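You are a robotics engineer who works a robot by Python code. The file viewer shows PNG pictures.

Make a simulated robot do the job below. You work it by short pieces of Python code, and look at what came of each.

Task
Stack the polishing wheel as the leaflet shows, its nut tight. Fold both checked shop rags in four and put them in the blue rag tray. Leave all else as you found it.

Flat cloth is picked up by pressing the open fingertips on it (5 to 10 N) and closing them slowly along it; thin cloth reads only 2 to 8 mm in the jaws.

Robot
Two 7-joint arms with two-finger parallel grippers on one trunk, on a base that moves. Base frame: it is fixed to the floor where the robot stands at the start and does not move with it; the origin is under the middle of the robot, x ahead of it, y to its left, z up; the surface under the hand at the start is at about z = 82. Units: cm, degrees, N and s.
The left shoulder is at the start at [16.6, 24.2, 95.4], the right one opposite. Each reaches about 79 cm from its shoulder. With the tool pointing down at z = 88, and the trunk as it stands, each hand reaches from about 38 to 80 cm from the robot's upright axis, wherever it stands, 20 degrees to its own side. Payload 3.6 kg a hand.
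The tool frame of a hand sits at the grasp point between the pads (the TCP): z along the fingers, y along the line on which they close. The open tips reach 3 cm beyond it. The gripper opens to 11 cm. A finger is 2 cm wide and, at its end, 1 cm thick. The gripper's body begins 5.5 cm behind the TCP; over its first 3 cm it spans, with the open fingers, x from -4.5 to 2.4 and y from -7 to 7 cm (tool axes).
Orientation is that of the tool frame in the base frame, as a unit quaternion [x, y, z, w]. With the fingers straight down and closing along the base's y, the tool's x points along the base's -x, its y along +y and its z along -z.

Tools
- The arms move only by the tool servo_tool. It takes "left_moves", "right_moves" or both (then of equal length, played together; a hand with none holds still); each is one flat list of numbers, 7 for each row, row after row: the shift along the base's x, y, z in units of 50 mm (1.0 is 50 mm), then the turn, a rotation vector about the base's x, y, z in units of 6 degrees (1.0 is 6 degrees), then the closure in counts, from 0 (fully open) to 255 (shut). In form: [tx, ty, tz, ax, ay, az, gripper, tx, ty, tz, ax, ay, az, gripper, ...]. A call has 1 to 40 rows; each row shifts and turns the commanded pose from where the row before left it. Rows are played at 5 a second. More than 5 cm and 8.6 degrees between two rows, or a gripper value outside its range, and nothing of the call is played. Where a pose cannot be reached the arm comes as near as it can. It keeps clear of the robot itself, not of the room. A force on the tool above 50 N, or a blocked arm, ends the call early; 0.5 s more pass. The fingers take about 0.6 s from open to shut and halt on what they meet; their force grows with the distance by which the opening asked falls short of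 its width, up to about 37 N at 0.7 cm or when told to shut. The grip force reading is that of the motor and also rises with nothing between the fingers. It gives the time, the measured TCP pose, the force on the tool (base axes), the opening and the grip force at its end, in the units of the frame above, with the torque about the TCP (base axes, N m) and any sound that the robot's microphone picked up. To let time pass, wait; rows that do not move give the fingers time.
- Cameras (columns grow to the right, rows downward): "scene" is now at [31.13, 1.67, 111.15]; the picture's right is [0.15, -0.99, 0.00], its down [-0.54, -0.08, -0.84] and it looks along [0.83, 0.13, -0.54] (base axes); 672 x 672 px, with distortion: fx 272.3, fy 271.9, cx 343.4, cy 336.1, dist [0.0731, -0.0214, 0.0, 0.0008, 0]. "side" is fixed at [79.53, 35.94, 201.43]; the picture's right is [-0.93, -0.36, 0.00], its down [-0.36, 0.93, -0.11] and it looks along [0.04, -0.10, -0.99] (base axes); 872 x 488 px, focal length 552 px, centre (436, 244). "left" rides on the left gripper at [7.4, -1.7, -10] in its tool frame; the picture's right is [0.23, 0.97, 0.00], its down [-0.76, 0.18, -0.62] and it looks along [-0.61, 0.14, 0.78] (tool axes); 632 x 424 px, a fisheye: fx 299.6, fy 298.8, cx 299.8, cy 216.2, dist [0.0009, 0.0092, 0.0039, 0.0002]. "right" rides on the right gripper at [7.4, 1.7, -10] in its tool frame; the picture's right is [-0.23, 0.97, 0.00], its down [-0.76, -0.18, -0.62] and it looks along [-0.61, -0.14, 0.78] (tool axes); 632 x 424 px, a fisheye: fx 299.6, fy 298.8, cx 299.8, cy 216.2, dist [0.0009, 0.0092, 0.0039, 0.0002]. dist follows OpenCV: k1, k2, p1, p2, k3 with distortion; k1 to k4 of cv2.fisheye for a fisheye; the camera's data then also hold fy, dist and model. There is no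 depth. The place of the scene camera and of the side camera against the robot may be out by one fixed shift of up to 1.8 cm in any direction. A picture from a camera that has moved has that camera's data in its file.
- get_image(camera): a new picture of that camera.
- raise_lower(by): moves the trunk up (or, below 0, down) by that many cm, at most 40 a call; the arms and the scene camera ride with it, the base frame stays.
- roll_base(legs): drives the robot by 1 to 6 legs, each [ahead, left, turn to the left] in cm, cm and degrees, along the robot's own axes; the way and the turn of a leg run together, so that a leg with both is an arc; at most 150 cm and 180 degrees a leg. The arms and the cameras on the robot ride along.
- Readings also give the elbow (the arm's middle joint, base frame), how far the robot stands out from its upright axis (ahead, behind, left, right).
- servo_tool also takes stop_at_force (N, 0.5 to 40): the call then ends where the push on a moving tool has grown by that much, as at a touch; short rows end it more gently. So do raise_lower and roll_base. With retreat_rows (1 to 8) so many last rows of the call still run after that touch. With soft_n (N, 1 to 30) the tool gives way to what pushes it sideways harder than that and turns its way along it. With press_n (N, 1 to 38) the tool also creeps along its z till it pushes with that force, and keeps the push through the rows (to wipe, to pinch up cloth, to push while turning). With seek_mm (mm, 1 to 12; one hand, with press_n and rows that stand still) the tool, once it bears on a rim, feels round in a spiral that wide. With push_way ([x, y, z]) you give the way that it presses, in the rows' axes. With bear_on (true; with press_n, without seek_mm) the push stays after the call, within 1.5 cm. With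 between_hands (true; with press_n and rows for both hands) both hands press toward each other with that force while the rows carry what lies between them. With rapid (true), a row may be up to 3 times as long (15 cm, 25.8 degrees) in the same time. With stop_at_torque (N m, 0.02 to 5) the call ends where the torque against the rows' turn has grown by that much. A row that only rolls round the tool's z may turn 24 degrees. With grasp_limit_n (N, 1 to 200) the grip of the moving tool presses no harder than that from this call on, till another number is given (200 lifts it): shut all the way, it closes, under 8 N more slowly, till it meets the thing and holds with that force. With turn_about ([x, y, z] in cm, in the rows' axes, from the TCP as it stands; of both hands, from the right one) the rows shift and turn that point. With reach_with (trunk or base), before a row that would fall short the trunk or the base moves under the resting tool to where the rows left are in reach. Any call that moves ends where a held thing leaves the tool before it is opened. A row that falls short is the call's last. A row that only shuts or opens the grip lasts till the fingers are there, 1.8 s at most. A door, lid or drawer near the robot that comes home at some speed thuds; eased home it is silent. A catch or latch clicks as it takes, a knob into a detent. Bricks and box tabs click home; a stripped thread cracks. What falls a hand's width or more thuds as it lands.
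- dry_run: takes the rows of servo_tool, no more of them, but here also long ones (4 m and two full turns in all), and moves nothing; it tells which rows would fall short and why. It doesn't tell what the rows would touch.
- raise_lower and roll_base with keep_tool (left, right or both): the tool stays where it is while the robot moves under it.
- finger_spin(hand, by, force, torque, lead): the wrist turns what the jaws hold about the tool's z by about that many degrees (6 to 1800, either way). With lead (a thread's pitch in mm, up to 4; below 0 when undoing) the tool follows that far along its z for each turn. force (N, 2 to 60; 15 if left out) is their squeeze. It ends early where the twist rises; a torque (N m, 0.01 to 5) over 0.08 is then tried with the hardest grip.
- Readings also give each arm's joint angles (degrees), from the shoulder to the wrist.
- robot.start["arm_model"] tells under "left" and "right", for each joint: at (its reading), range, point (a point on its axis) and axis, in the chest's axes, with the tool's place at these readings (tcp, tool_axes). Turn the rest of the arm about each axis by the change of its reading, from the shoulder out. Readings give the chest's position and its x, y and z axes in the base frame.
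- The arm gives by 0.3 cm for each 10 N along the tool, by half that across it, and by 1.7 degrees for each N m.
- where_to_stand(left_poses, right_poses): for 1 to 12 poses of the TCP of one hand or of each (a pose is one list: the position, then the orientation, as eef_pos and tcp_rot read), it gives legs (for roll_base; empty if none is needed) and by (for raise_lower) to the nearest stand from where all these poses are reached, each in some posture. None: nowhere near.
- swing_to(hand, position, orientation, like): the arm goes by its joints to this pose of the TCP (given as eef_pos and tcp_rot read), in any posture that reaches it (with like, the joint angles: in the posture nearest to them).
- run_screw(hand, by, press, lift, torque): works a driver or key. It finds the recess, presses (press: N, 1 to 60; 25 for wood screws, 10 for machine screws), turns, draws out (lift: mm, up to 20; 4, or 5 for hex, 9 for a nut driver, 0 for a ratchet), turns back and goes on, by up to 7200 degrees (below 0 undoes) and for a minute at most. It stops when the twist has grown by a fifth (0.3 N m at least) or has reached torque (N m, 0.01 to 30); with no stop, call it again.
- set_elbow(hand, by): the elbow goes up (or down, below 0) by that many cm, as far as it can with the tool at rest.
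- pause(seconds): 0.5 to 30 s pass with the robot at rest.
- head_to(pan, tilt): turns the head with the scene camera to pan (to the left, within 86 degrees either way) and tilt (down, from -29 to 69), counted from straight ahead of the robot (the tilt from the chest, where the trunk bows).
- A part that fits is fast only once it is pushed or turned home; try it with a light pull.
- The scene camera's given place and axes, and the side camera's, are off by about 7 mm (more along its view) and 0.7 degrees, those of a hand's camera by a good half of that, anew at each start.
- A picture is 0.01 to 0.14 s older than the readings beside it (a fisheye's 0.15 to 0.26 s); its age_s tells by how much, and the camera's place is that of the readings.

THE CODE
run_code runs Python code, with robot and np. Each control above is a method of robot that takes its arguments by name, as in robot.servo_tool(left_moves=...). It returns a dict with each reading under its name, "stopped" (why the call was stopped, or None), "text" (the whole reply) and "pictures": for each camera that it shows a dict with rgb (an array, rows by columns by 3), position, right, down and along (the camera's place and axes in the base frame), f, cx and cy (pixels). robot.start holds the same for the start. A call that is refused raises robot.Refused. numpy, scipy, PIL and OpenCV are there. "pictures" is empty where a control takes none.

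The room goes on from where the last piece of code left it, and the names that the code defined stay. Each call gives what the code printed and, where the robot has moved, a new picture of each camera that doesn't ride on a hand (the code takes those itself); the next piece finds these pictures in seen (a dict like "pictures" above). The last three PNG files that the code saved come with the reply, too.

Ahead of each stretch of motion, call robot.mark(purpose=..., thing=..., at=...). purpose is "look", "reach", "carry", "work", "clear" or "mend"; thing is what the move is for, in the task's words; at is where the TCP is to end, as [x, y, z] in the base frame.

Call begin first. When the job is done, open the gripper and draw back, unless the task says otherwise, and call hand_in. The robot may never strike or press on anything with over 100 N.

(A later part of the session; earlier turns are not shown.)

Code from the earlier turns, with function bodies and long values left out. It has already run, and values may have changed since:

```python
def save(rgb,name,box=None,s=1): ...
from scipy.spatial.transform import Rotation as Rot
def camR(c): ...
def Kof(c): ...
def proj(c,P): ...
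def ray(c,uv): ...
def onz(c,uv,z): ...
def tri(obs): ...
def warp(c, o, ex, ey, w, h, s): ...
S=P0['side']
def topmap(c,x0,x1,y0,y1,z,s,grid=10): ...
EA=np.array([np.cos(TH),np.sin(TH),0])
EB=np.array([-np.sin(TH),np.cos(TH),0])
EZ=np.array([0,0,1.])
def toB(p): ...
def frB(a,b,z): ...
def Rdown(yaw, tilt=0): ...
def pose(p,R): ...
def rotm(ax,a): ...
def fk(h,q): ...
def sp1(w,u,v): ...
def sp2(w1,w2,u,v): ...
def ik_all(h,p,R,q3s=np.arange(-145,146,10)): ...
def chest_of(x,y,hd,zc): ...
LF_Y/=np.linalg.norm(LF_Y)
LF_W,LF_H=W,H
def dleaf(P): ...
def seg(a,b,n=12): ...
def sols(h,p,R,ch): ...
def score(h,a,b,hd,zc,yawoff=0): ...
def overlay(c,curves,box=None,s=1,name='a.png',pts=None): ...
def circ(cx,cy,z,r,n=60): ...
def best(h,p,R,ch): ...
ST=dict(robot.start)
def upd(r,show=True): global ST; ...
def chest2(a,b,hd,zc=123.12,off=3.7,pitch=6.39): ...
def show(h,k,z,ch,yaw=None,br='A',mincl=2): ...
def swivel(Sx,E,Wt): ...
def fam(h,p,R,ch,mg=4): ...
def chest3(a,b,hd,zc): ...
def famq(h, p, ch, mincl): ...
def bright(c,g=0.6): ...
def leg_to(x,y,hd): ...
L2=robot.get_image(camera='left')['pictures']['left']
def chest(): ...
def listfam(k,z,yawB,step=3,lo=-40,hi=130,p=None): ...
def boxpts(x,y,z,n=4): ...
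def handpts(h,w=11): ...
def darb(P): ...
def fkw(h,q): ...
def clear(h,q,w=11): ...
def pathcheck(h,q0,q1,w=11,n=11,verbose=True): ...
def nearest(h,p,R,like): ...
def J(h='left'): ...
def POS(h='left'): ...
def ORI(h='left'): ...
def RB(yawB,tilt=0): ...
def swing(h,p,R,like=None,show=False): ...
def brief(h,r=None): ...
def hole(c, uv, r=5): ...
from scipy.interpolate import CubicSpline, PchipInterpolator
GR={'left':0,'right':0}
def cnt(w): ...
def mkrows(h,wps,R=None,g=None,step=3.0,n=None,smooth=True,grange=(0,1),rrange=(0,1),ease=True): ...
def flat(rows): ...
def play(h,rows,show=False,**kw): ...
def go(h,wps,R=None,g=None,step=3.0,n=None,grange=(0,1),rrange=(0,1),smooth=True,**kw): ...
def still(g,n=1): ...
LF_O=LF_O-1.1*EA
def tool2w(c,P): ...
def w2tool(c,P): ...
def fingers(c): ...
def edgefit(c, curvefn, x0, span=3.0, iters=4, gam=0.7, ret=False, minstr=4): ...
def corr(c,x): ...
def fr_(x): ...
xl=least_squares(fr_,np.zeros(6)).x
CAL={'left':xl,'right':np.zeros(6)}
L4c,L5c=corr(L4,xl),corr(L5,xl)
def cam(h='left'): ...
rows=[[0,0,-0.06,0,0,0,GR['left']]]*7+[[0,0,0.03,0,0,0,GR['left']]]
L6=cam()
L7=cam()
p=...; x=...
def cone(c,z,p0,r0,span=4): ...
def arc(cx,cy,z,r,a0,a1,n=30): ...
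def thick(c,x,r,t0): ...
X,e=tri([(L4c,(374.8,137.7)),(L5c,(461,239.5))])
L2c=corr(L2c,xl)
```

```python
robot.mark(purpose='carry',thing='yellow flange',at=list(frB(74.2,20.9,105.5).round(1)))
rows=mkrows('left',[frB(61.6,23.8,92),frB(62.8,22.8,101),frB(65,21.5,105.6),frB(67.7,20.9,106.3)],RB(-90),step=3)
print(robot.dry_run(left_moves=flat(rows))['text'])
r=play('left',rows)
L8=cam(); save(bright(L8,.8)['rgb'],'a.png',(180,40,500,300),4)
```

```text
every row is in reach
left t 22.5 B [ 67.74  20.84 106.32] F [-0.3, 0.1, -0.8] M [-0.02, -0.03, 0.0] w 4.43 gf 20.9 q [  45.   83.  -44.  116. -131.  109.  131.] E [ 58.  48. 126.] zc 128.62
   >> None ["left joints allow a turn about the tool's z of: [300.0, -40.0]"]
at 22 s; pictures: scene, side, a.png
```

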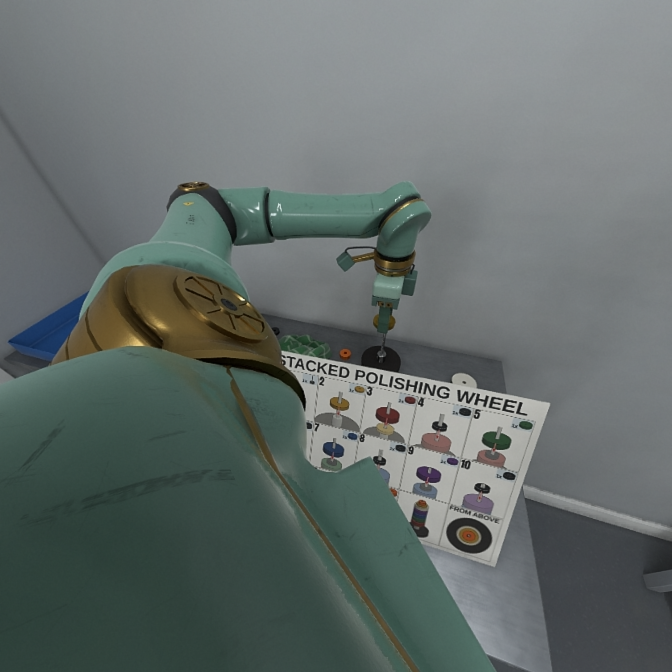

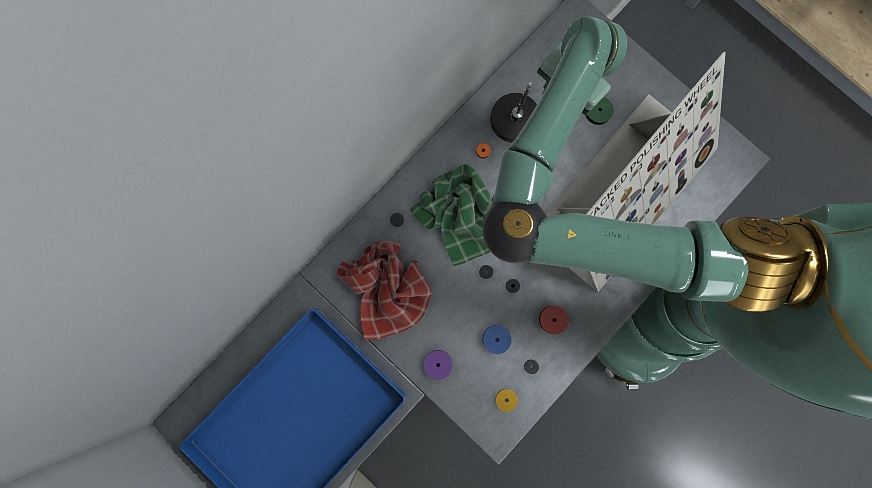

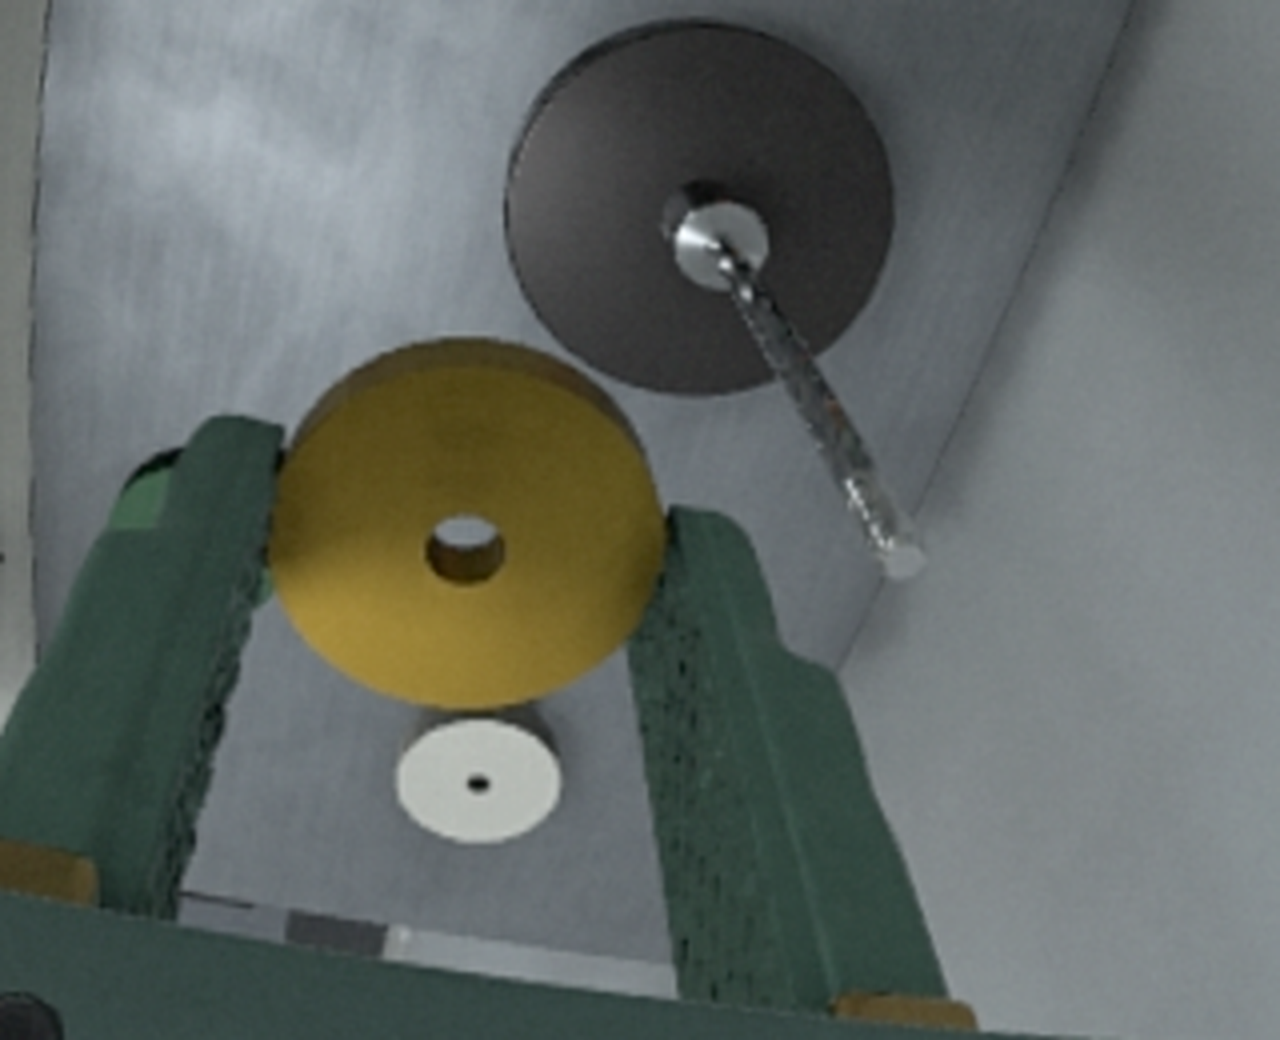

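```python
def footfit(c,z,x0):
    a=np.degrees(np.arctan2(x0[1]-c['position'][1],x0[0]-c['position'][0]))
    return edgefit(c,lambda x:[circ(x[0],x[1],z,x[2],120)],x0,span=2.5)
for z in (83.3,83.6,83.9):
    for c in (L4c,L8):
        p=onz(c,proj(c,[76.6,-8.3,83.7]),z)[0]; x,e,k=footfit(c,z,[p[0],p[1],5.6]); print(z,toB([x[0],x[1],0]),x[2].round(2),round(e,2),k)
for c,uv in ((L4c,(374.8,137.7)),(L5c,(461,239.5)),(L8,(359.8,101))):
    p=onz(c,uv,86.1)[0]; x,e,k=edgefit(c,lambda x:[circ(x[0],x[1],86.1,x[2])],[p[0],p[1],1.2],span=2); print('collar',toB([x[0],x[1],0]),x[2],e,k)
L8b=dict(L8); L8b['rgb']=np.mean([cam()['rgb'] for i in range(4)],0)
g=np.asarray(L8b['rgb']); g=np.clip((g-70)*2.2,0,255); save(g,'a.png',(380,150,425,195),22)
for z in (100.5,101,101.25,101.5,102): print(z,toB(onz(L8,(405.6,179.7),z)[0]))
x,e,k=edgefit(L8,lambda x:[circ(x[0],x[1],x[2],2.28)],tool2w(L8,[0,0,2.4])[0],span=4); print(w2tool(L8,x),toB(x)-toB(L8['tcp']),e,k)
```

```text
83.3 [74.24 20.63  0.  ] 5.47 0.18 0.9416666666666667
83.3 [74.3  20.73  0.  ] 5.51 0.16 0.9
83.6 [74.14 20.73  0.  ] 5.42 0.18 0.9416666666666667
83.6 [74.23 20.8   0.  ] 5.46 0.16 0.9
83.9 [74.03 20.84  0.  ] 5.37 0.18 0.9416666666666667
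83.9 [74.16 20.87  0.  ] 5.41 0.16 0.9
collar [74.15 20.75  0.  ] 1.2093208815033463 0.11347303066779338 0.9833333333333333
collar [74.21 20.91  0.  ] 1.2090491690855447 0.16365936778217766 0.9833333333333333
collar [74.3  20.74  0.  ] 1.1990410180251674 0.10459937486228929 0.9666666666666667
100.5 [ 74.74  20.34 100.5 ]
101 [ 74.46  20.59 101.  ]
101.25 [ 74.32  20.72 101.25]
101.5 [ 74.17  20.85 101.5 ]
102 [ 73.89  21.1  102.  ]
[[ 0.1  -0.02  2.41]] [-0.01  0.1  -2.41] 0.13947012324244715 0.9166666666666666
at 22 s; pictures: a.png
```

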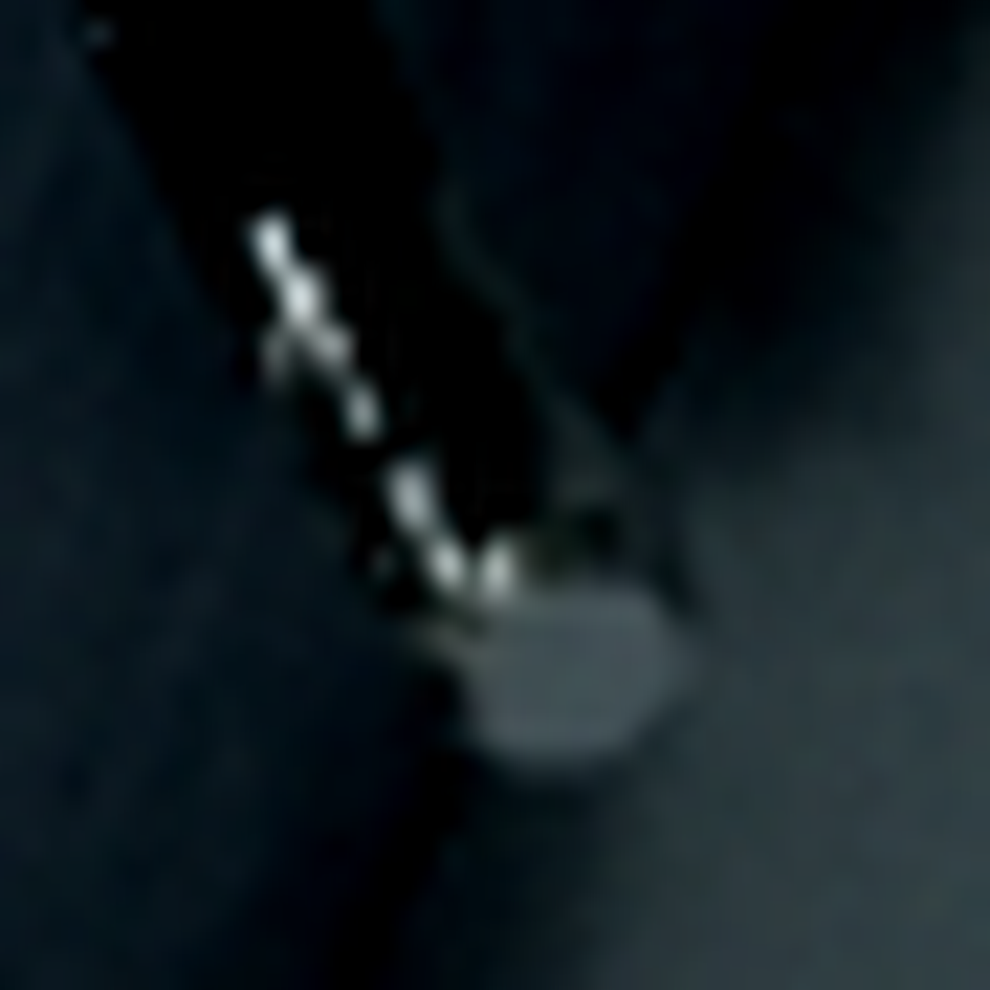

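```python
CMD={'left':(POS('left'),ORI('left')),'right':(POS('right'),ORI('right'))}
def sync(h,p,R):
    if np.linalg.norm(p-POS(h))<0.22 and (R*ORI(h).inv()).magnitude()<np.radians(0.9): CMD[h]=(np.array(p,float),R)
    else: CMD[h]=(POS(h),ORI(h))
def mkrows(h,wps,R=None,g=None,step=3.0,n=None,smooth=True,grange=(0,1),rrange=(0,1),ease=True,start=None):
    p0,R0=start or CMD[h]
    P=np.vstack([p0]+[np.asarray(w,float) for w in wps]); d=np.r_[0,np.cumsum(np.linalg.norm(np.diff(P,axis=0),axis=1)+1e-6)]
    R=R0 if R is None else R; rv=(R*R0.inv()).as_rotvec(); ang=np.degrees(np.linalg.norm(rv))
    if n is None: n=int(max(1,np.ceil(d[-1]/step*(1.25 if ease else 1)),np.ceil(ang/(rrange[1]-rrange[0])/6.2)))
    t=np.linspace(0,1,n+1); s=(0.5*t+0.5*(3*t**2-2*t**3)) if ease else t
    f=PchipInterpolator(d/d[-1],P) if smooth and len(P)>2 else (lambda x: np.stack([np.interp(x,d/d[-1],P[:,i]) for i in range(3)],1))
    X=f(s); fr=np.clip((s-rrange[0])/(rrange[1]-rrange[0]),0,1); g0=GR[h]; g=g0 if g is None else g
    fg=np.clip((t-grange[0])/(grange[1]-grange[0]),0,1); rows=[]
    for i in range(n):
        rows.append(list((X[i+1]-X[i])/5)+list(np.degrees(rv*(fr[i+1]-fr[i]))/6)+[g0+(g-g0)*fg[i+1]])
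    return rows
def endof(h,rows,start=None):
    p,R=start or CMD[h]; p=p.copy()
    for r in rows: p=p+5*np.array(r[:3]); R=Rot.from_rotvec(np.radians(6*np.array(r[3:6])))*R
    return p,R
def play(h,rows,show=False,**kw):
    p,R=endof(h,rows); r=upd(robot.servo_tool(**{h+'_moves':flat(rows)},**kw),show); GR[h]=rows[-1][6]; sync(h,p,R); brief(h,r); return r
def swing(h,p,R,like=None,show=False):
    kw=dict(hand=h,position=[round(float(x),3) for x in p],orientation=[float(x) for x in R.as_quat()])
    if like is not None: kw['like']=[float(x) for x in like]
    r=upd(robot.swing_to(**kw),show); sync(h,np.array(p),R); brief(h,r); return r
def brief(h,r=None):
    print(h,'t',ST['time'],'B',toB(POS(h)),'F',ST[h+'_contact_force'],'M',ST[h+'_moment'],'w',ST[h+'_grip_width'],'gf',ST[h+'_gripper_force'],'q',J(h).round(0),'E',toB(ST[h+'_elbow']).round(0),'zc',ST['chest position'][2])
    if r is not None:
        known=('time','left_','right_','trunk travel','robot x','stands out','chest ','head pan','left joints allow','right joints allow')
        ex_=[l for l in r['text'].split('\n') if not l.startswith(known)]
        if ex_ or r['stopped']: print('   >>',r['stopped'],ex_)
ARB=frB(74.23,20.80,101.35)
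r=go('left',[frB(72.5,20.74,106),frB(74.24,20.70,105.0)],RB(-90),step=2)
L9=cam(); L9['rgb']=np.mean([cam()['rgb'] for i in range(4)],0)
x,e,k=edgefit(L9,lambda x:[circ(x[0],x[1],x[2],2.28)],tool2w(L9,[0,0,2.4])[0],span=4); print(w2tool(L9,x),toB(x),e,k)
overlay(bright(L9,.7),[circ(*x,.44),circ(x[0],x[1],x[2]-.85,.44),circ(*ARB,.3),circ(ARB[0],ARB[1],ARB[2]-.15,.4),circ(ARB[0],ARB[1],86.1,1.2)],(255,85,340,200),10)
save(bright(L9,.7)['rgb'],'b.png',(255,85,340,200),10)
```

```text
left t 24.0 B [ 74.16  20.7  105.04] F [-0.2, 0.0, -0.9] M [0.01, -0.02, 0.0] w 4.43 gf 20.9 q [  49.   77.  -45.  100. -136.  113.  119.] E [ 59.  46. 123.] zc 128.62
[[ 0.11 -0.    2.44]] [ 74.15  20.81 102.6 ] 0.14351825300543025 0.9333333333333333
at 24 s; pictures: scene, side, a.png, b.png
```

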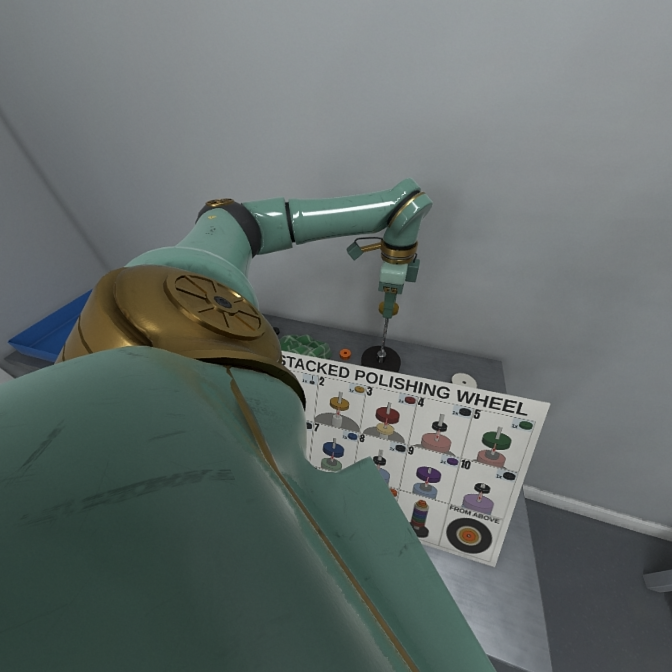

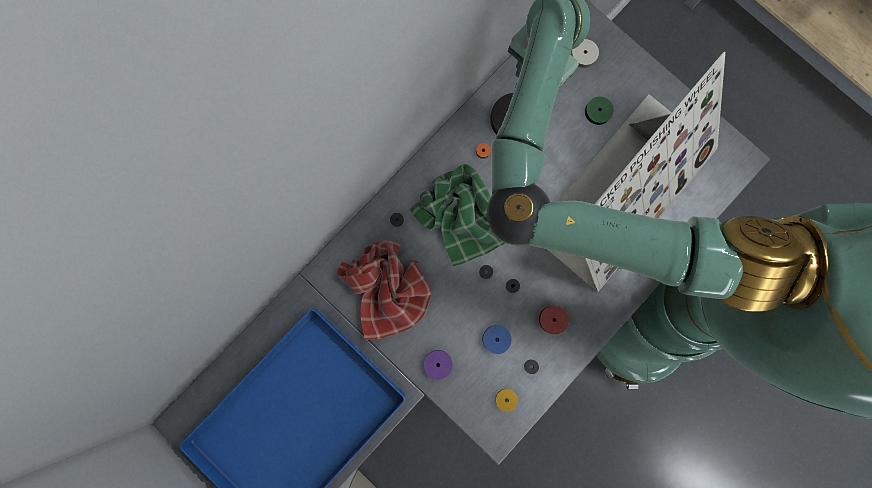

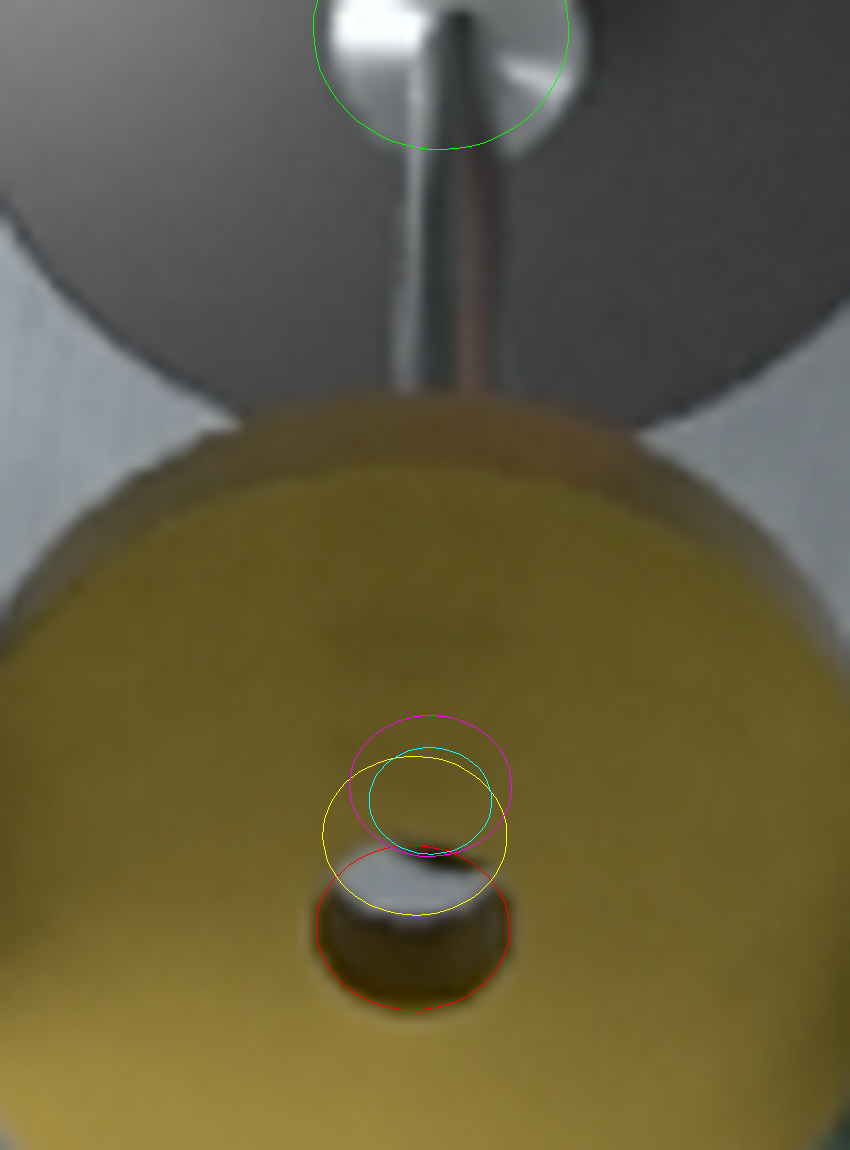

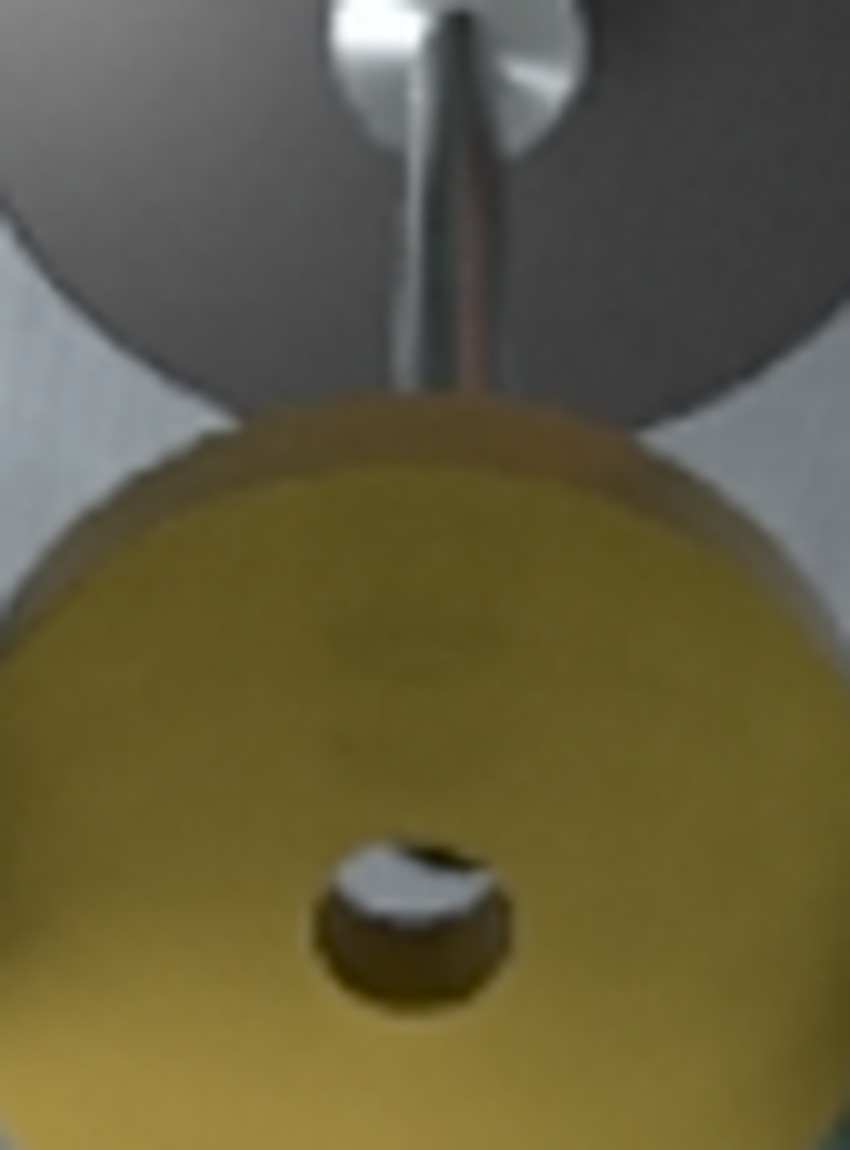

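```python
p=CMD['left'][0]+0.16*EA-0.03*EB; pIns=p.copy(); print(toB(p))
g=GR['left']
rows=[list((0.16*EA-0.03*EB-0.1*EZ)/5)+[0,0,0,g]]+[[0,0,-0.05,0,0,0,g]]*8
r=play('left',rows,stop_at_force=3.5)
L10=cam(); save(bright(L10,.7)['rgb'],'b.png',(225,85,370,230),6)
```

```text
[ 74.4   20.67 105.  ]
left t 26.1 B [ 74.4   20.68 102.87] F [-0.3, 0.0, -1.0] M [-0.01, -0.03, 0.01] w 4.43 gf 20.6 q [  47.   76.  -46.   98. -136.  109.  120.] E [ 59.  45. 123.] zc 128.62
at 26 s; pictures: scene, side, b.png
```

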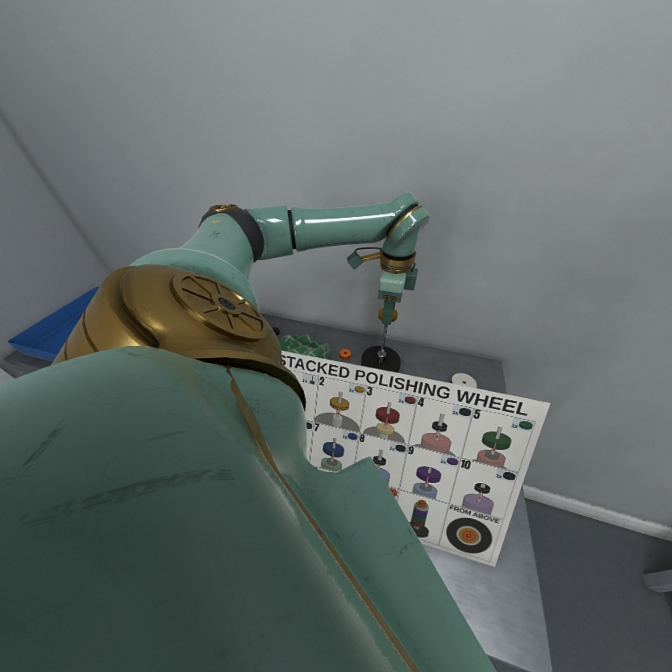

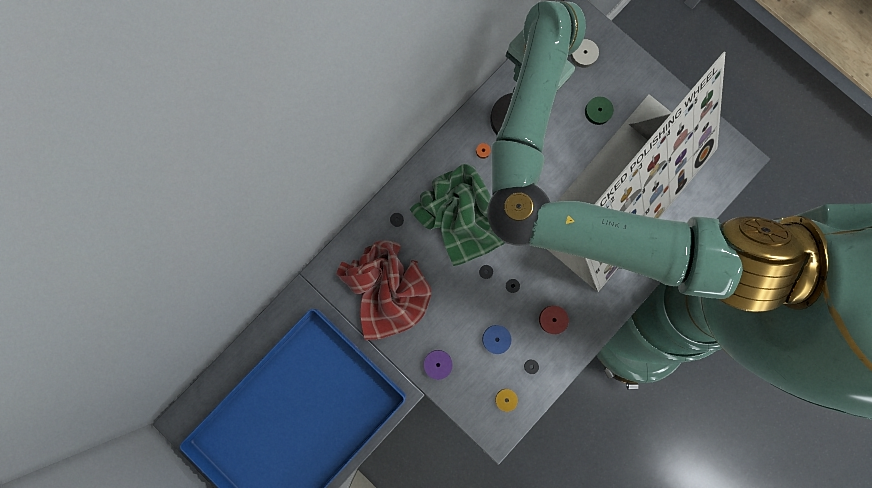

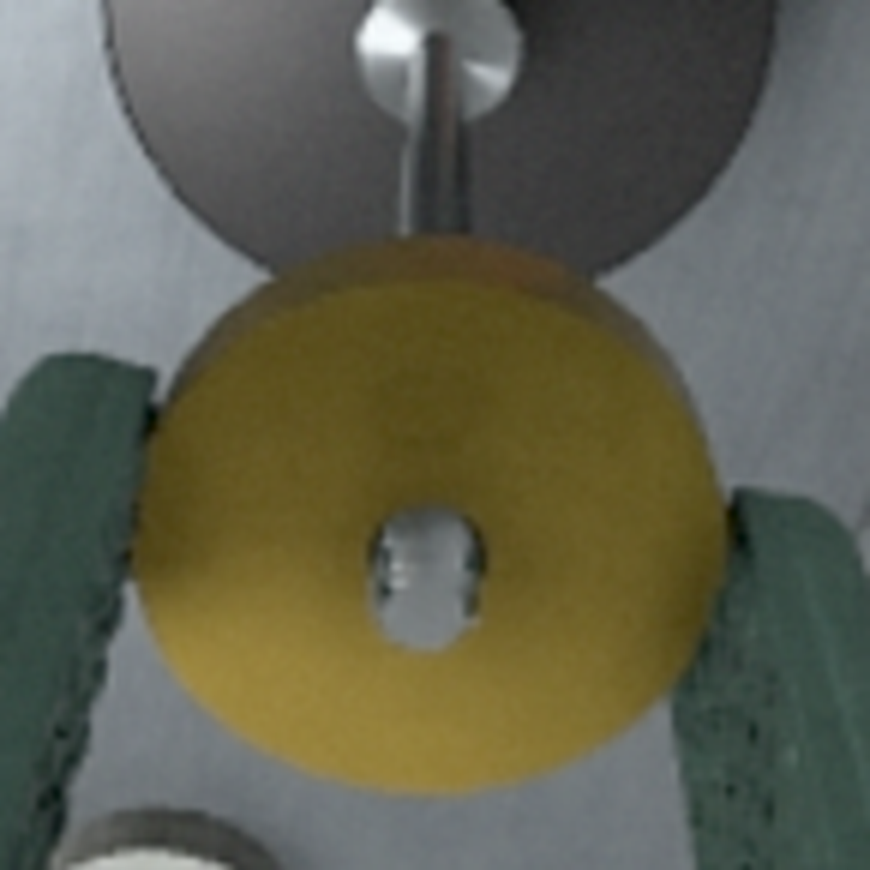

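```python
x,e,k=edgefit(L10,lambda x:[circ(x[0],x[1],x[2],2.28)],tool2w(L10,[0,0,2.4])[0],span=4); print(w2tool(L10,x),toB(x),e,k)
p=CMD['left'][0].copy(); p[2]=96.4
r=go('left',[p],step=1.0,stop_at_force=5)
L11=cam()
save(bright(L11,.7)['rgb'],'b.png',(160,60,440,320),3.5)
```

```text
[[ 0.06 -0.    2.43]] [ 74.39  20.74 100.44] 0.10956682534359885 0.8833333333333333
left t 29.1 B [74.38 20.7  96.43] F [-1.9, 0.4, -0.7] M [0.03, -0.03, 0.01] w 4.43 gf 20.3 q [  40.   72.  -46.   94. -135.   98.  123.] E [ 59.  45. 120.] zc 128.62
at 29 s; pictures: scene, side, b.png
```

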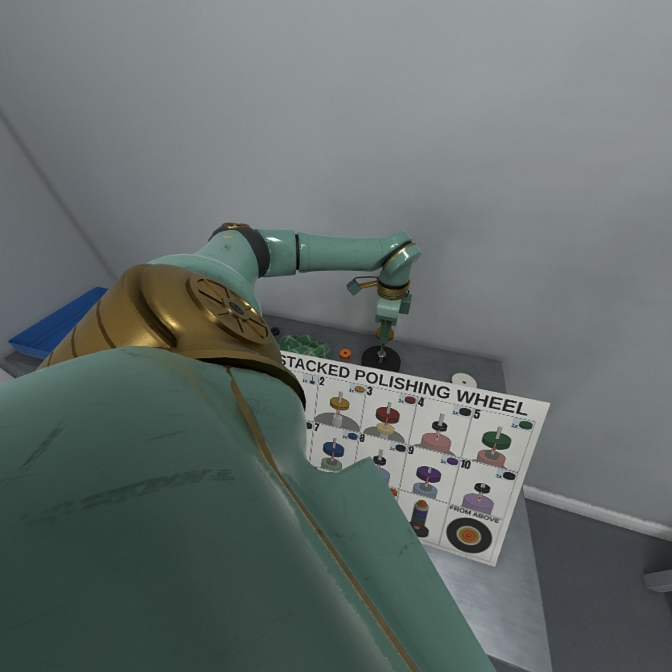

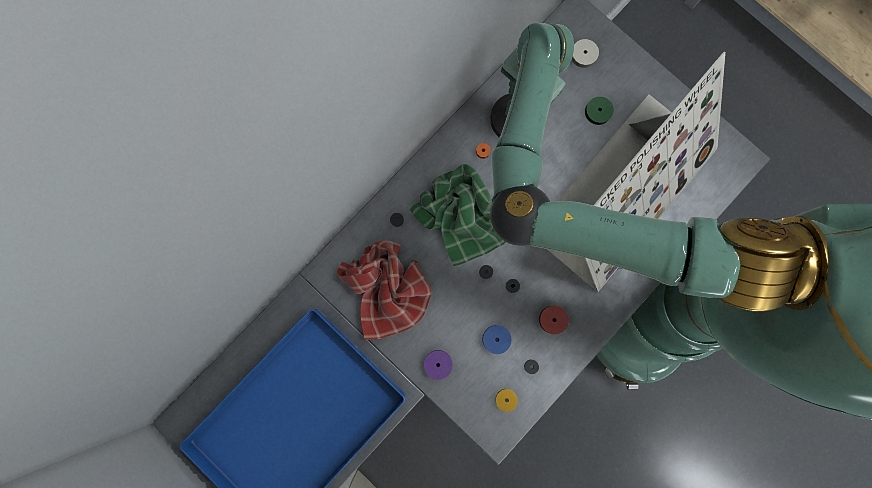

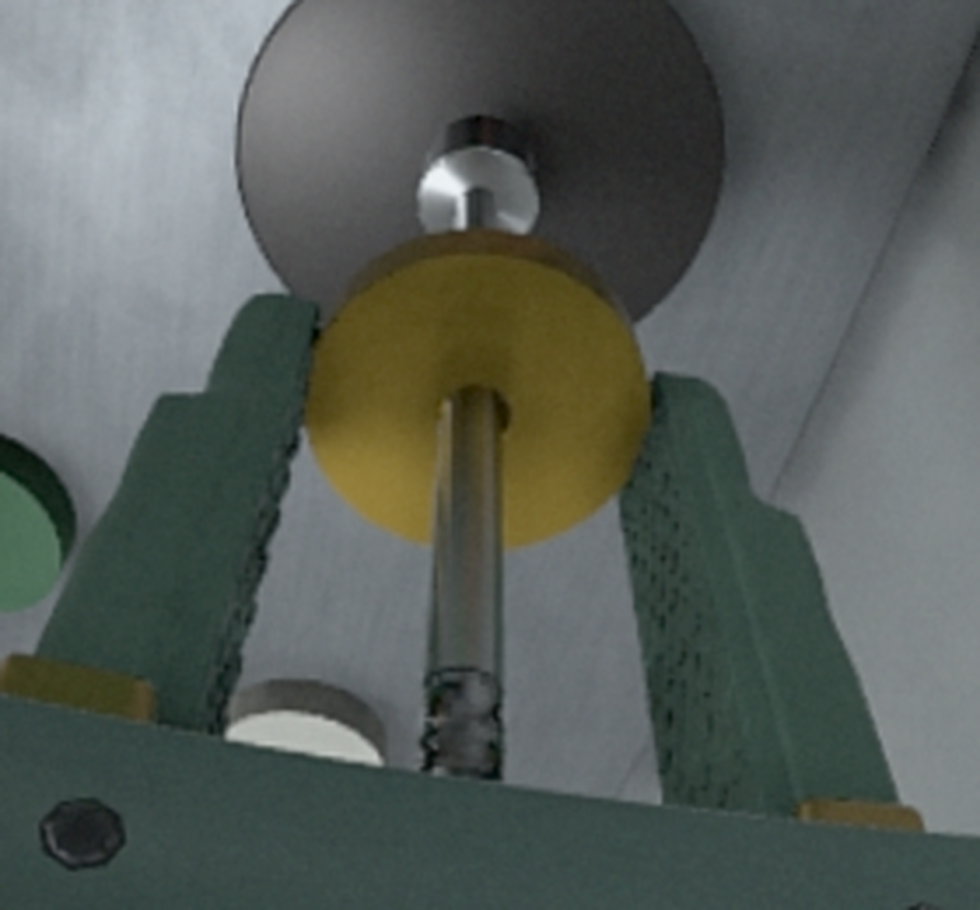

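```python
robot.mark(purpose='clear',thing='yellow flange',at=list(frB(74.3,26,106).round(1)))
g=cnt(8.2)
rows=[list(-0.06*EA/5)+[0,0,0,cnt(5.6)]]+still(cnt(5.6),1); GR['left']=cnt(5.6)
rows+=mkrows('left',[frB(74.3,21.5,101),frB(74.3,26,105.6)],None,g,start=endof('left',rows))
r=play('left',rows)
L12=cam(); save(bright(L12,.8)['rgb'],'a.png',None,2)
# side camera -> arm frame
pairs=[((599.7,109.3),83.4,tri([(L2c,(259.23,40.69)),(L4c,(251.96,200.09))])[0]),((483.3,150),83.4,np.array([80.56,1.18,83.1])),((549.2,167.3),82.7,np.array([65.83,-.5,82.7])),((530.2,83.3),101.3,frB(74.3,20.8,101.3))]
for uv,z,X in pairs: print(toB(onz(S,uv,z)[0]),toB(X),toB(X-onz(S,uv,z)[0]))
```

```text
left t 31.2 B [ 74.28  25.99 105.68] F [-0.4, 0.0, 0.2] M [0.0, -0.05, -0.01] w 8.21 gf 0.0 q [  42.   87.  -42.  102. -125.  103.  118.] E [ 57.  50. 127.] zc 128.62
[63.29  6.82 83.4 ] [62.03  6.84 83.44] [-1.26  0.02  0.04]
[75.89 31.16 83.4 ] [74.31 31.14 83.1 ] [-1.58 -0.02 -0.3 ]
[62.76 23.98 82.7 ] [61.27 24.09 82.7 ] [-1.49  0.11  0.  ]
[ 75.76  20.45 101.3 ] [ 74.3  20.8 101.3] [-1.46  0.35  0.  ]
at 31 s; pictures: scene, side, a.png
```

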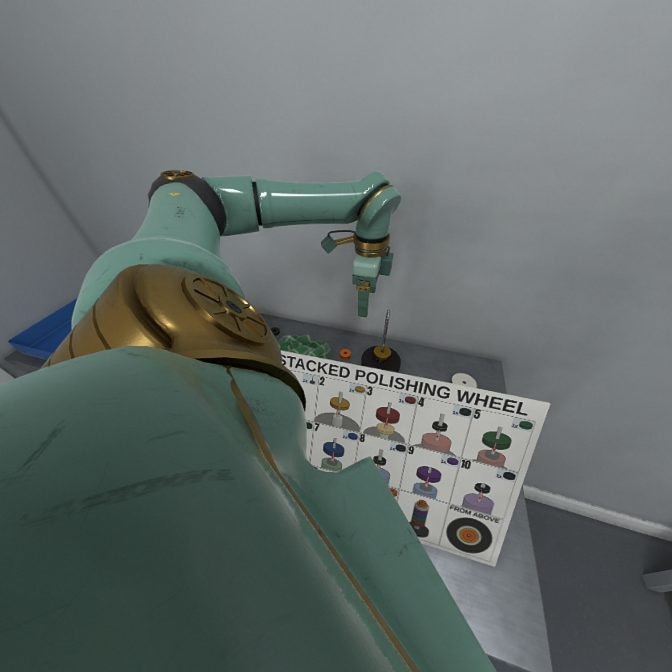

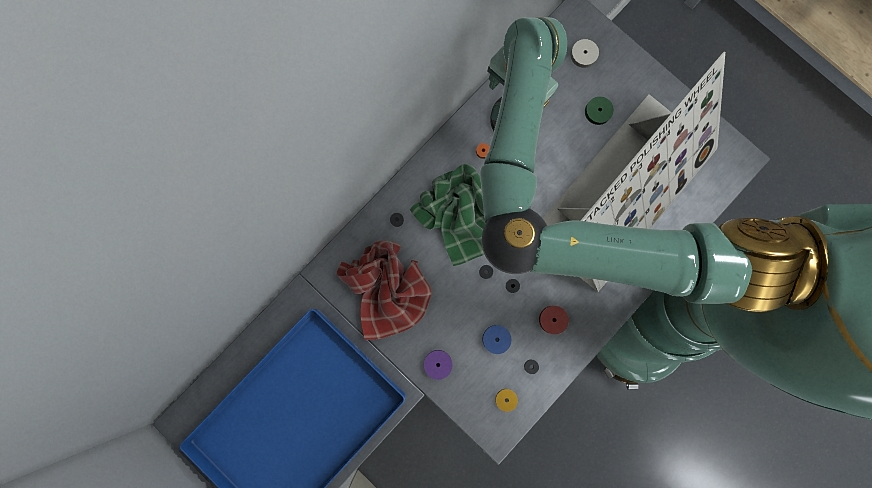

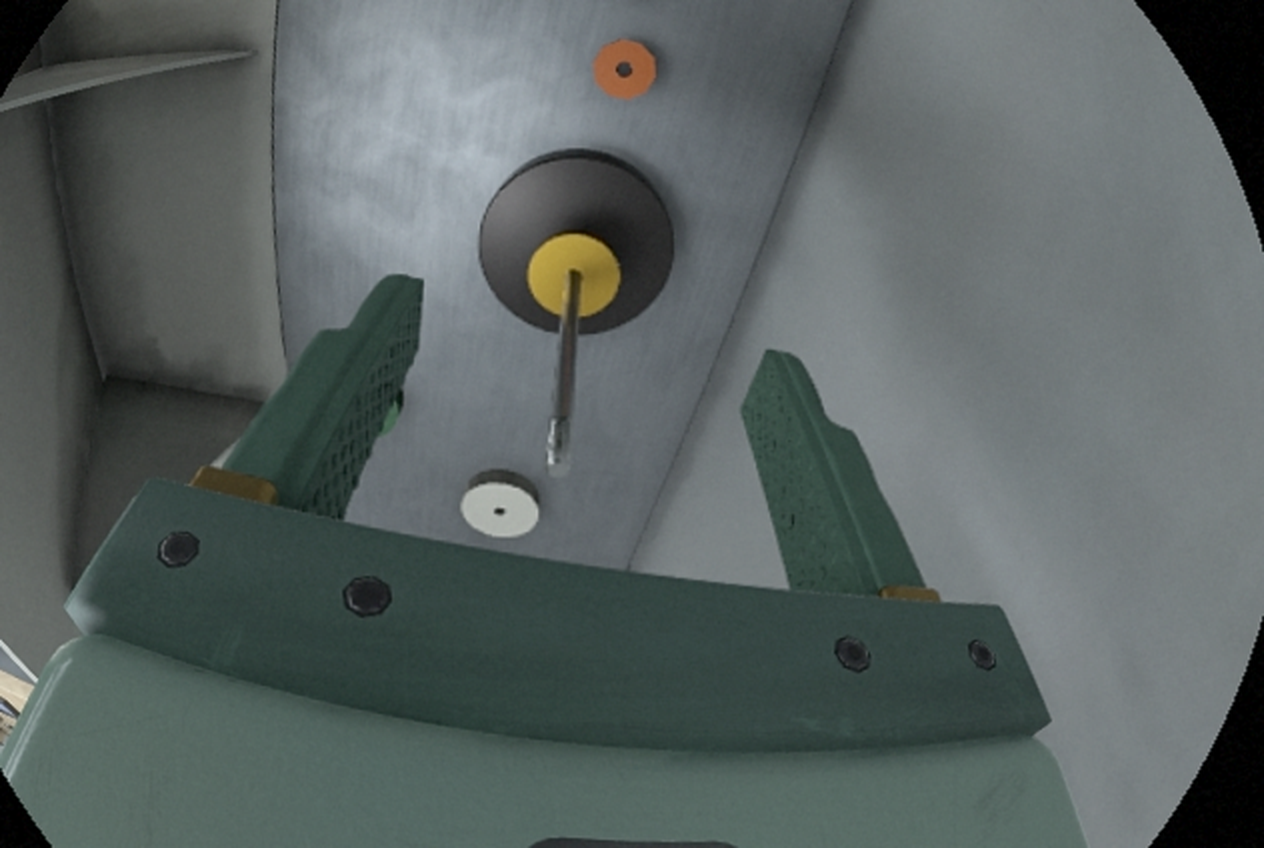

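```python
SOFF=frB(-1.4,0.1,0)
pix=dict(red=((554.3,319.7),83.4),green=((599.7,109.3),83.4),blue=((497.2,339.5),83.4),purple=((437.7,364.5),83.4),white=((585.3,51.7),83.4),Y2=((506.7,400),82.7),nut=((483.3,150),83.3),s1=((531.5,366.7),82.7),s2=((512.8,285.7),82.7),s3=((486,271.7),82.7),s4=((396.7,219.3),82.7))
parts={k:tuple((onz(S,uv,z)[0]+SOFF)[:2]) for k,(uv,z) in pix.items()}; parts['arb']=tuple(ARB[:2])
for k in parts: print(k,toB([*parts[k],0])[:2])
print('leaf TL',toB(LF_O),toB(onz(S,(574.5,229),108.3)[0]+SOFF),'BL',toB(onz(S,(598,290),81.9)[0]+SOFF),toB(LF_O+LF_Y*LF_H))
def listfam(k,z,yawB,step=3,lo=-60,hi=130,p=None,R=None):
    p=np.array([*parts[k],z]) if p is None else p
    f=[s for s in fam('left',p,R or RB(yawB),chest(),2) if lo<s['sw']<hi]
    print(k,z,yawB)
    for sg in (1,-1):
      for br in (True,False):
        g=sorted([s for s in f if (s['q'][1]<90)==br and s['q'][5]*sg>0],key=lambda s:s['q'][2])
        for s in g[::step]: print('   ',s['q'].round(0),'sw %.0f cl %.1f'%(s['sw'],s['cl']),toB(s['E']).round(0))
listfam('red',85,-90,5); listfam('red',91,-90,5)
```

```text
red [38.62 48.22]
green [61.89  6.92]
blue [44.69 59.52]
purple [50.34 71.87]
white [73.   -0.93]
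Y2 [34.72 67.41]
nut [74.5  31.23]
s1 [35.49 58.76]
s2 [49.81 48.79]
s3 [56.05 50.49]
s4 [77.93 55.3 ]
arb [74.23 20.8 ]
leaf TL [ 49.91  37.98 108.27] [ 50.56  37.58 108.3 ] BL [35.68 36.86 81.9 ] [34.91 37.52 81.6 ]
red 85 -90
    [ 167.   86.   89.  130.  139.   47. -123.] sw -32 cl 8.0 [ 55.  53. 128.]
    [ 151.   86.  104.  130.  138.   48. -122.] sw -33 cl 8.0 [ 55.  52. 127.]
    [ 135.   86.  119.  130.  137.   48. -120.] sw -34 cl 8.0 [ 55.  52. 127.]
    [ 120.   85.  134.  130.  135.   49. -118.] sw -36 cl 7.9 [ 56.  51. 127.]
    [  44.   97. -145.  130.  144.   44. -130.] sw -26 cl 8.0 [ 53.  55. 128.]
    [  28.   95. -130.  130.  141.   45. -127.] sw -28 cl 8.0 [ 54.  54. 128.]
    [  12.   94. -115.  130.  140.   46. -125.] sw -30 cl 8.0 [ 54.  53. 128.]
    [  -4.   94. -100.  130.  139.   47. -124.] sw -31 cl 8.0 [ 55.  53. 128.]
    [ -19.   94.  -85.  130.  138.   47. -122.] sw -32 cl 8.0 [ 55.  53. 128.]
    [ -35.   94.  -70.  130.  137.   48. -121.] sw -33 cl 8.0 [ 55.  52. 127.]
    [ -51.   94.  -55.  130.  136.   49. -120.] sw -35 cl 8.0 [ 56.  52. 127.]
    [-63.  -8.  44. 130.  64. -88. -58.] sw 90 cl 8.0 [ 12.  50. 114.]
    [ -47.  -20.   59.  130.   66. -104.  -68.] sw 113 cl 8.0 [ 11.  41. 108.]
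    [154.  86. 101. 130. -17. -47.  83.] sw -33 cl 8.0 [ 55.  52. 127.]
    [139.  86. 116. 130. -18. -48.  85.] sw -34 cl 8.0 [ 55.  52. 127.]
    [123.  85. 131. 130. -18. -49.  87.] sw -36 cl 8.0 [ 56.  52. 127.]
    [  44.   97. -145.  130.  -14.  -44.   72.] sw -26 cl 8.0 [ 53.  55. 128.]
    [  28.   95. -130.  130.  -15.  -45.   77.] sw -28 cl 8.0 [ 54.  54. 128.]
    [  12.   94. -115.  130.  -16.  -46.   79.] sw -30 cl 8.0 [ 54.  53. 128.]
    [  -4.   94. -100.  130.  -17.  -47.   81.] sw -31 cl 8.0 [ 55.  53. 128.]
    [-19.  94. -85. 130. -17. -47.  82.] sw -32 cl 8.0 [ 55.  53. 128.]
    [-35.  94. -70. 130. -18. -48.  84.] sw -33 cl 8.0 [ 55.  52. 127.]
    [-51.  94. -55. 130. -18. -49.  86.] sw -35 cl 8.0 [ 56.  52. 127.]
red 91 -90
    [ 165.   76.   86.  140.  131.   48. -118.] sw -34 cl 9.8 [ 56.  51. 133.]
    [ 147.   75.  101.  140.  127.   52. -114.] sw -39 cl 9.4 [ 57.  50. 132.]
    [ 129.   74.  116.  140.  124.   56. -110.] sw -44 cl 8.9 [ 59.  48. 131.]
    [ 110.   70.  131.  140.  119.   62. -104.] sw -52 cl 7.9 [ 60.  45. 129.]
    [  48.  118. -142.  140.  161.   36. -156.] sw -7 cl 9.8 [ 46.  58. 136.]
    [  25.  109. -127.  140.  144.   40. -134.] sw -21 cl 9.8 [ 51.  55. 135.]
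    [   6.  106. -112.  140.  137.   44. -125.] sw -28 cl 9.8 [ 54.  53. 134.]
    [ -12.  104.  -97.  140.  132.   48. -119.] sw -33 cl 9.8 [ 55.  52. 133.]
    [ -29.  104.  -82.  140.  128.   51. -115.] sw -38 cl 9.5 [ 57.  50. 132.]
    [ -47.  106.  -67.  140.  124.   55. -110.] sw -43 cl 9.0 [ 58.  48. 131.]
    [ -60.  -14.   56.  140.   77. -105.  -55.] sw 101 cl 9.8 [ 10.  47. 114.]
    [161.  76.  89. 140. -24. -49.  88.] sw -35 cl 9.7 [ 56.  51. 133.]
    [144.  75. 104. 140. -26. -52.  94.] sw -40 cl 9.3 [ 57.  49. 132.]
    [126.  73. 119. 140. -27. -57. 102.] sw -45 cl 8.7 [ 59.  47. 131.]
    [106.  68. 134. 140. -27. -64. 112.] sw -54 cl 7.6 [ 61.  44. 128.]
    [  54.  122. -145.  140.    7.  -35.   31.] sw -1 cl 9.8 [ 43.  59. 136.]
    [  29.  110. -130.  140.  -14.  -39.   64.] sw -19 cl 9.8 [ 51.  56. 135.]
    [  10.  106. -115.  140.  -20.  -43.   76.] sw -26 cl 9.8 [ 53.  53. 134.]
    [  -8.  105. -100.  140.  -23.  -47.   84.] sw -32 cl 9.8 [ 55.  52. 134.]
    [-26. 104. -85. 140. -25. -50.  91.] sw -37 cl 9.5 [ 57.  50. 133.]
    [-43. 105. -70. 140. -26. -54.  97.] sw -42 cl 9.1 [ 58.  49. 132.]
    [-62. 108. -55. 140. -27. -59. 105.] sw -48 cl 8.3 [ 60.  46. 130.]
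at 31 s; pictures: none, as the robot has not moved
```

```python
LF_O=LF_O+frB(0.3,-0.2,0)
pr=np.array([*parts['red'],90.5])
for like in ([10,105,-112,138,-20,-44,77],[35,108,-130,138,-14,-39,64],[-20,104,-88,138,-24,-48,88]):
    q1=nearest('left',pr,RB(-90),like); print(q1.round(0)); print(pathcheck('left',J(),q1,8.2,verbose=like[0]==10))
qa=nearest('left',frB(74.3,26,106),RB(-90),[30,90,-35,102,118,-103,8]); print(qa.round(0))
q1=nearest('left',pr,RB(-90),[10,105,-112,138,-20,-44,77])
print(pathcheck('left',q1,qa,6))
```

```text
[  10.  105. -115.  139.  -19.  -44.   76.]
   [ 74.2  26.  105.7] tilt 0 hl 16.8 al 14.0 arb 5.5 wall 4.8 z 102.7
   [ 70.5  25.3 100.9] tilt 6 hl 13.0 al 14.3 arb 1.9 wall 7.3 z 97.5
   [65.9 25.  96.8] tilt 14 hl 9.7 al 13.4 arb 1.3 wall 10.8 z 93.0
   [60.9 25.2 93.7] tilt 22 hl 6.8 al 10.2 arb 5.2 wall 14.8 z 89.7
   [56.2 25.9 91.5] tilt 28 hl 4.5 al 6.7 arb 9.3 wall 18.4 z 87.5
   [52.1 27.2 90.1] tilt 33 hl 2.0 al 3.1 arb 13.7 wall 22.4 z 86.1
   [48.8 29.2 89.1] tilt 34 hl 0.1 al -0.2 arb 18.1 wall 26.5 z 85.2
   [46.2 32.3 88.3] tilt 31 hl 0.1 al -1.1 arb 22.4 wall 30.4 z 84.6
   [43.8 36.6 88.1] tilt 24 hl 0.0 al 1.6 arb 26.8 wall 33.8 z 84.4
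   [41.4 42.  88.6] tilt 14 hl 1.4 al 5.7 arb 31.9 wall 37.1 z 85.2
   [38.6 48.2 90.5] tilt 0 hl 6.6 al 10.0 arb 37.4 wall 40.4 z 87.5
{'hl': 0.0, 'al': -1.1, 'arb': 1.3, 'wall': 4.8, 'z': 84.4}
[  33.  110. -133.  139.  -12.  -39.   62.]
{'hl': 0.0, 'al': -0.4, 'arb': 1.6, 'wall': 4.8, 'z': 85.6}
[-21. 103. -88. 139. -24. -49.  89.]
{'hl': 0.0, 'al': -1.4, 'arb': 1.2, 'wall': 4.8, 'z': 83.6}
[  35.   86.  -34.  102.  120. -106.    4.]
   [38.6 48.2 90.5] tilt 0 hl 6.6 al 10.0 arb 37.4 wall 40.4 z 87.5
   [45.4 47.4 88.3] tilt 10 hl 4.7 al 5.6 arb 32.2 wall 34.5 z 84.6
   [51.9 46.1 87.4] tilt 19 hl 2.0 al 1.4 arb 27.2 wall 28.8 z 83.1
   [57.7 44.6 87.5] tilt 25 hl 2.0 al -1.3 arb 22.6 wall 22.8 z 82.8
   [62.8 42.8 88.4] tilt 30 hl 4.7 al -0.2 arb 18.4 wall 17.7 z 83.6
   [66.8 40.8 90. ] tilt 32 hl 7.2 al 3.3 arb 14.5 wall 13.7 z 85.2
   [69.9 38.5 92.1] tilt 31 hl 9.4 al 6.8 arb 11.0 wall 10.7 z 87.3
   [72.  35.7 94.6] tilt 27 hl 12.1 al 10.4 arb 7.6 wall 8.6 z 90.1
   [73.4 32.6 97.7] tilt 20 hl 13.8 al 13.5 arb 5.6 wall 6.6 z 93.6
   [ 74.1  29.3 101.4] tilt 11 hl 15.6 al 14.0 arb 5.3 wall 5.3 z 97.8
   [ 74.3  26.  106. ] tilt 0 hl 17.0 al 13.7 arb 4.9 wall 4.7 z 103.0
{'hl': 2.0, 'al': -1.3, 'arb': 4.9, 'wall': 4.7, 'z': 82.8}
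at 31 s; pictures: none, as the robot has not moved
```

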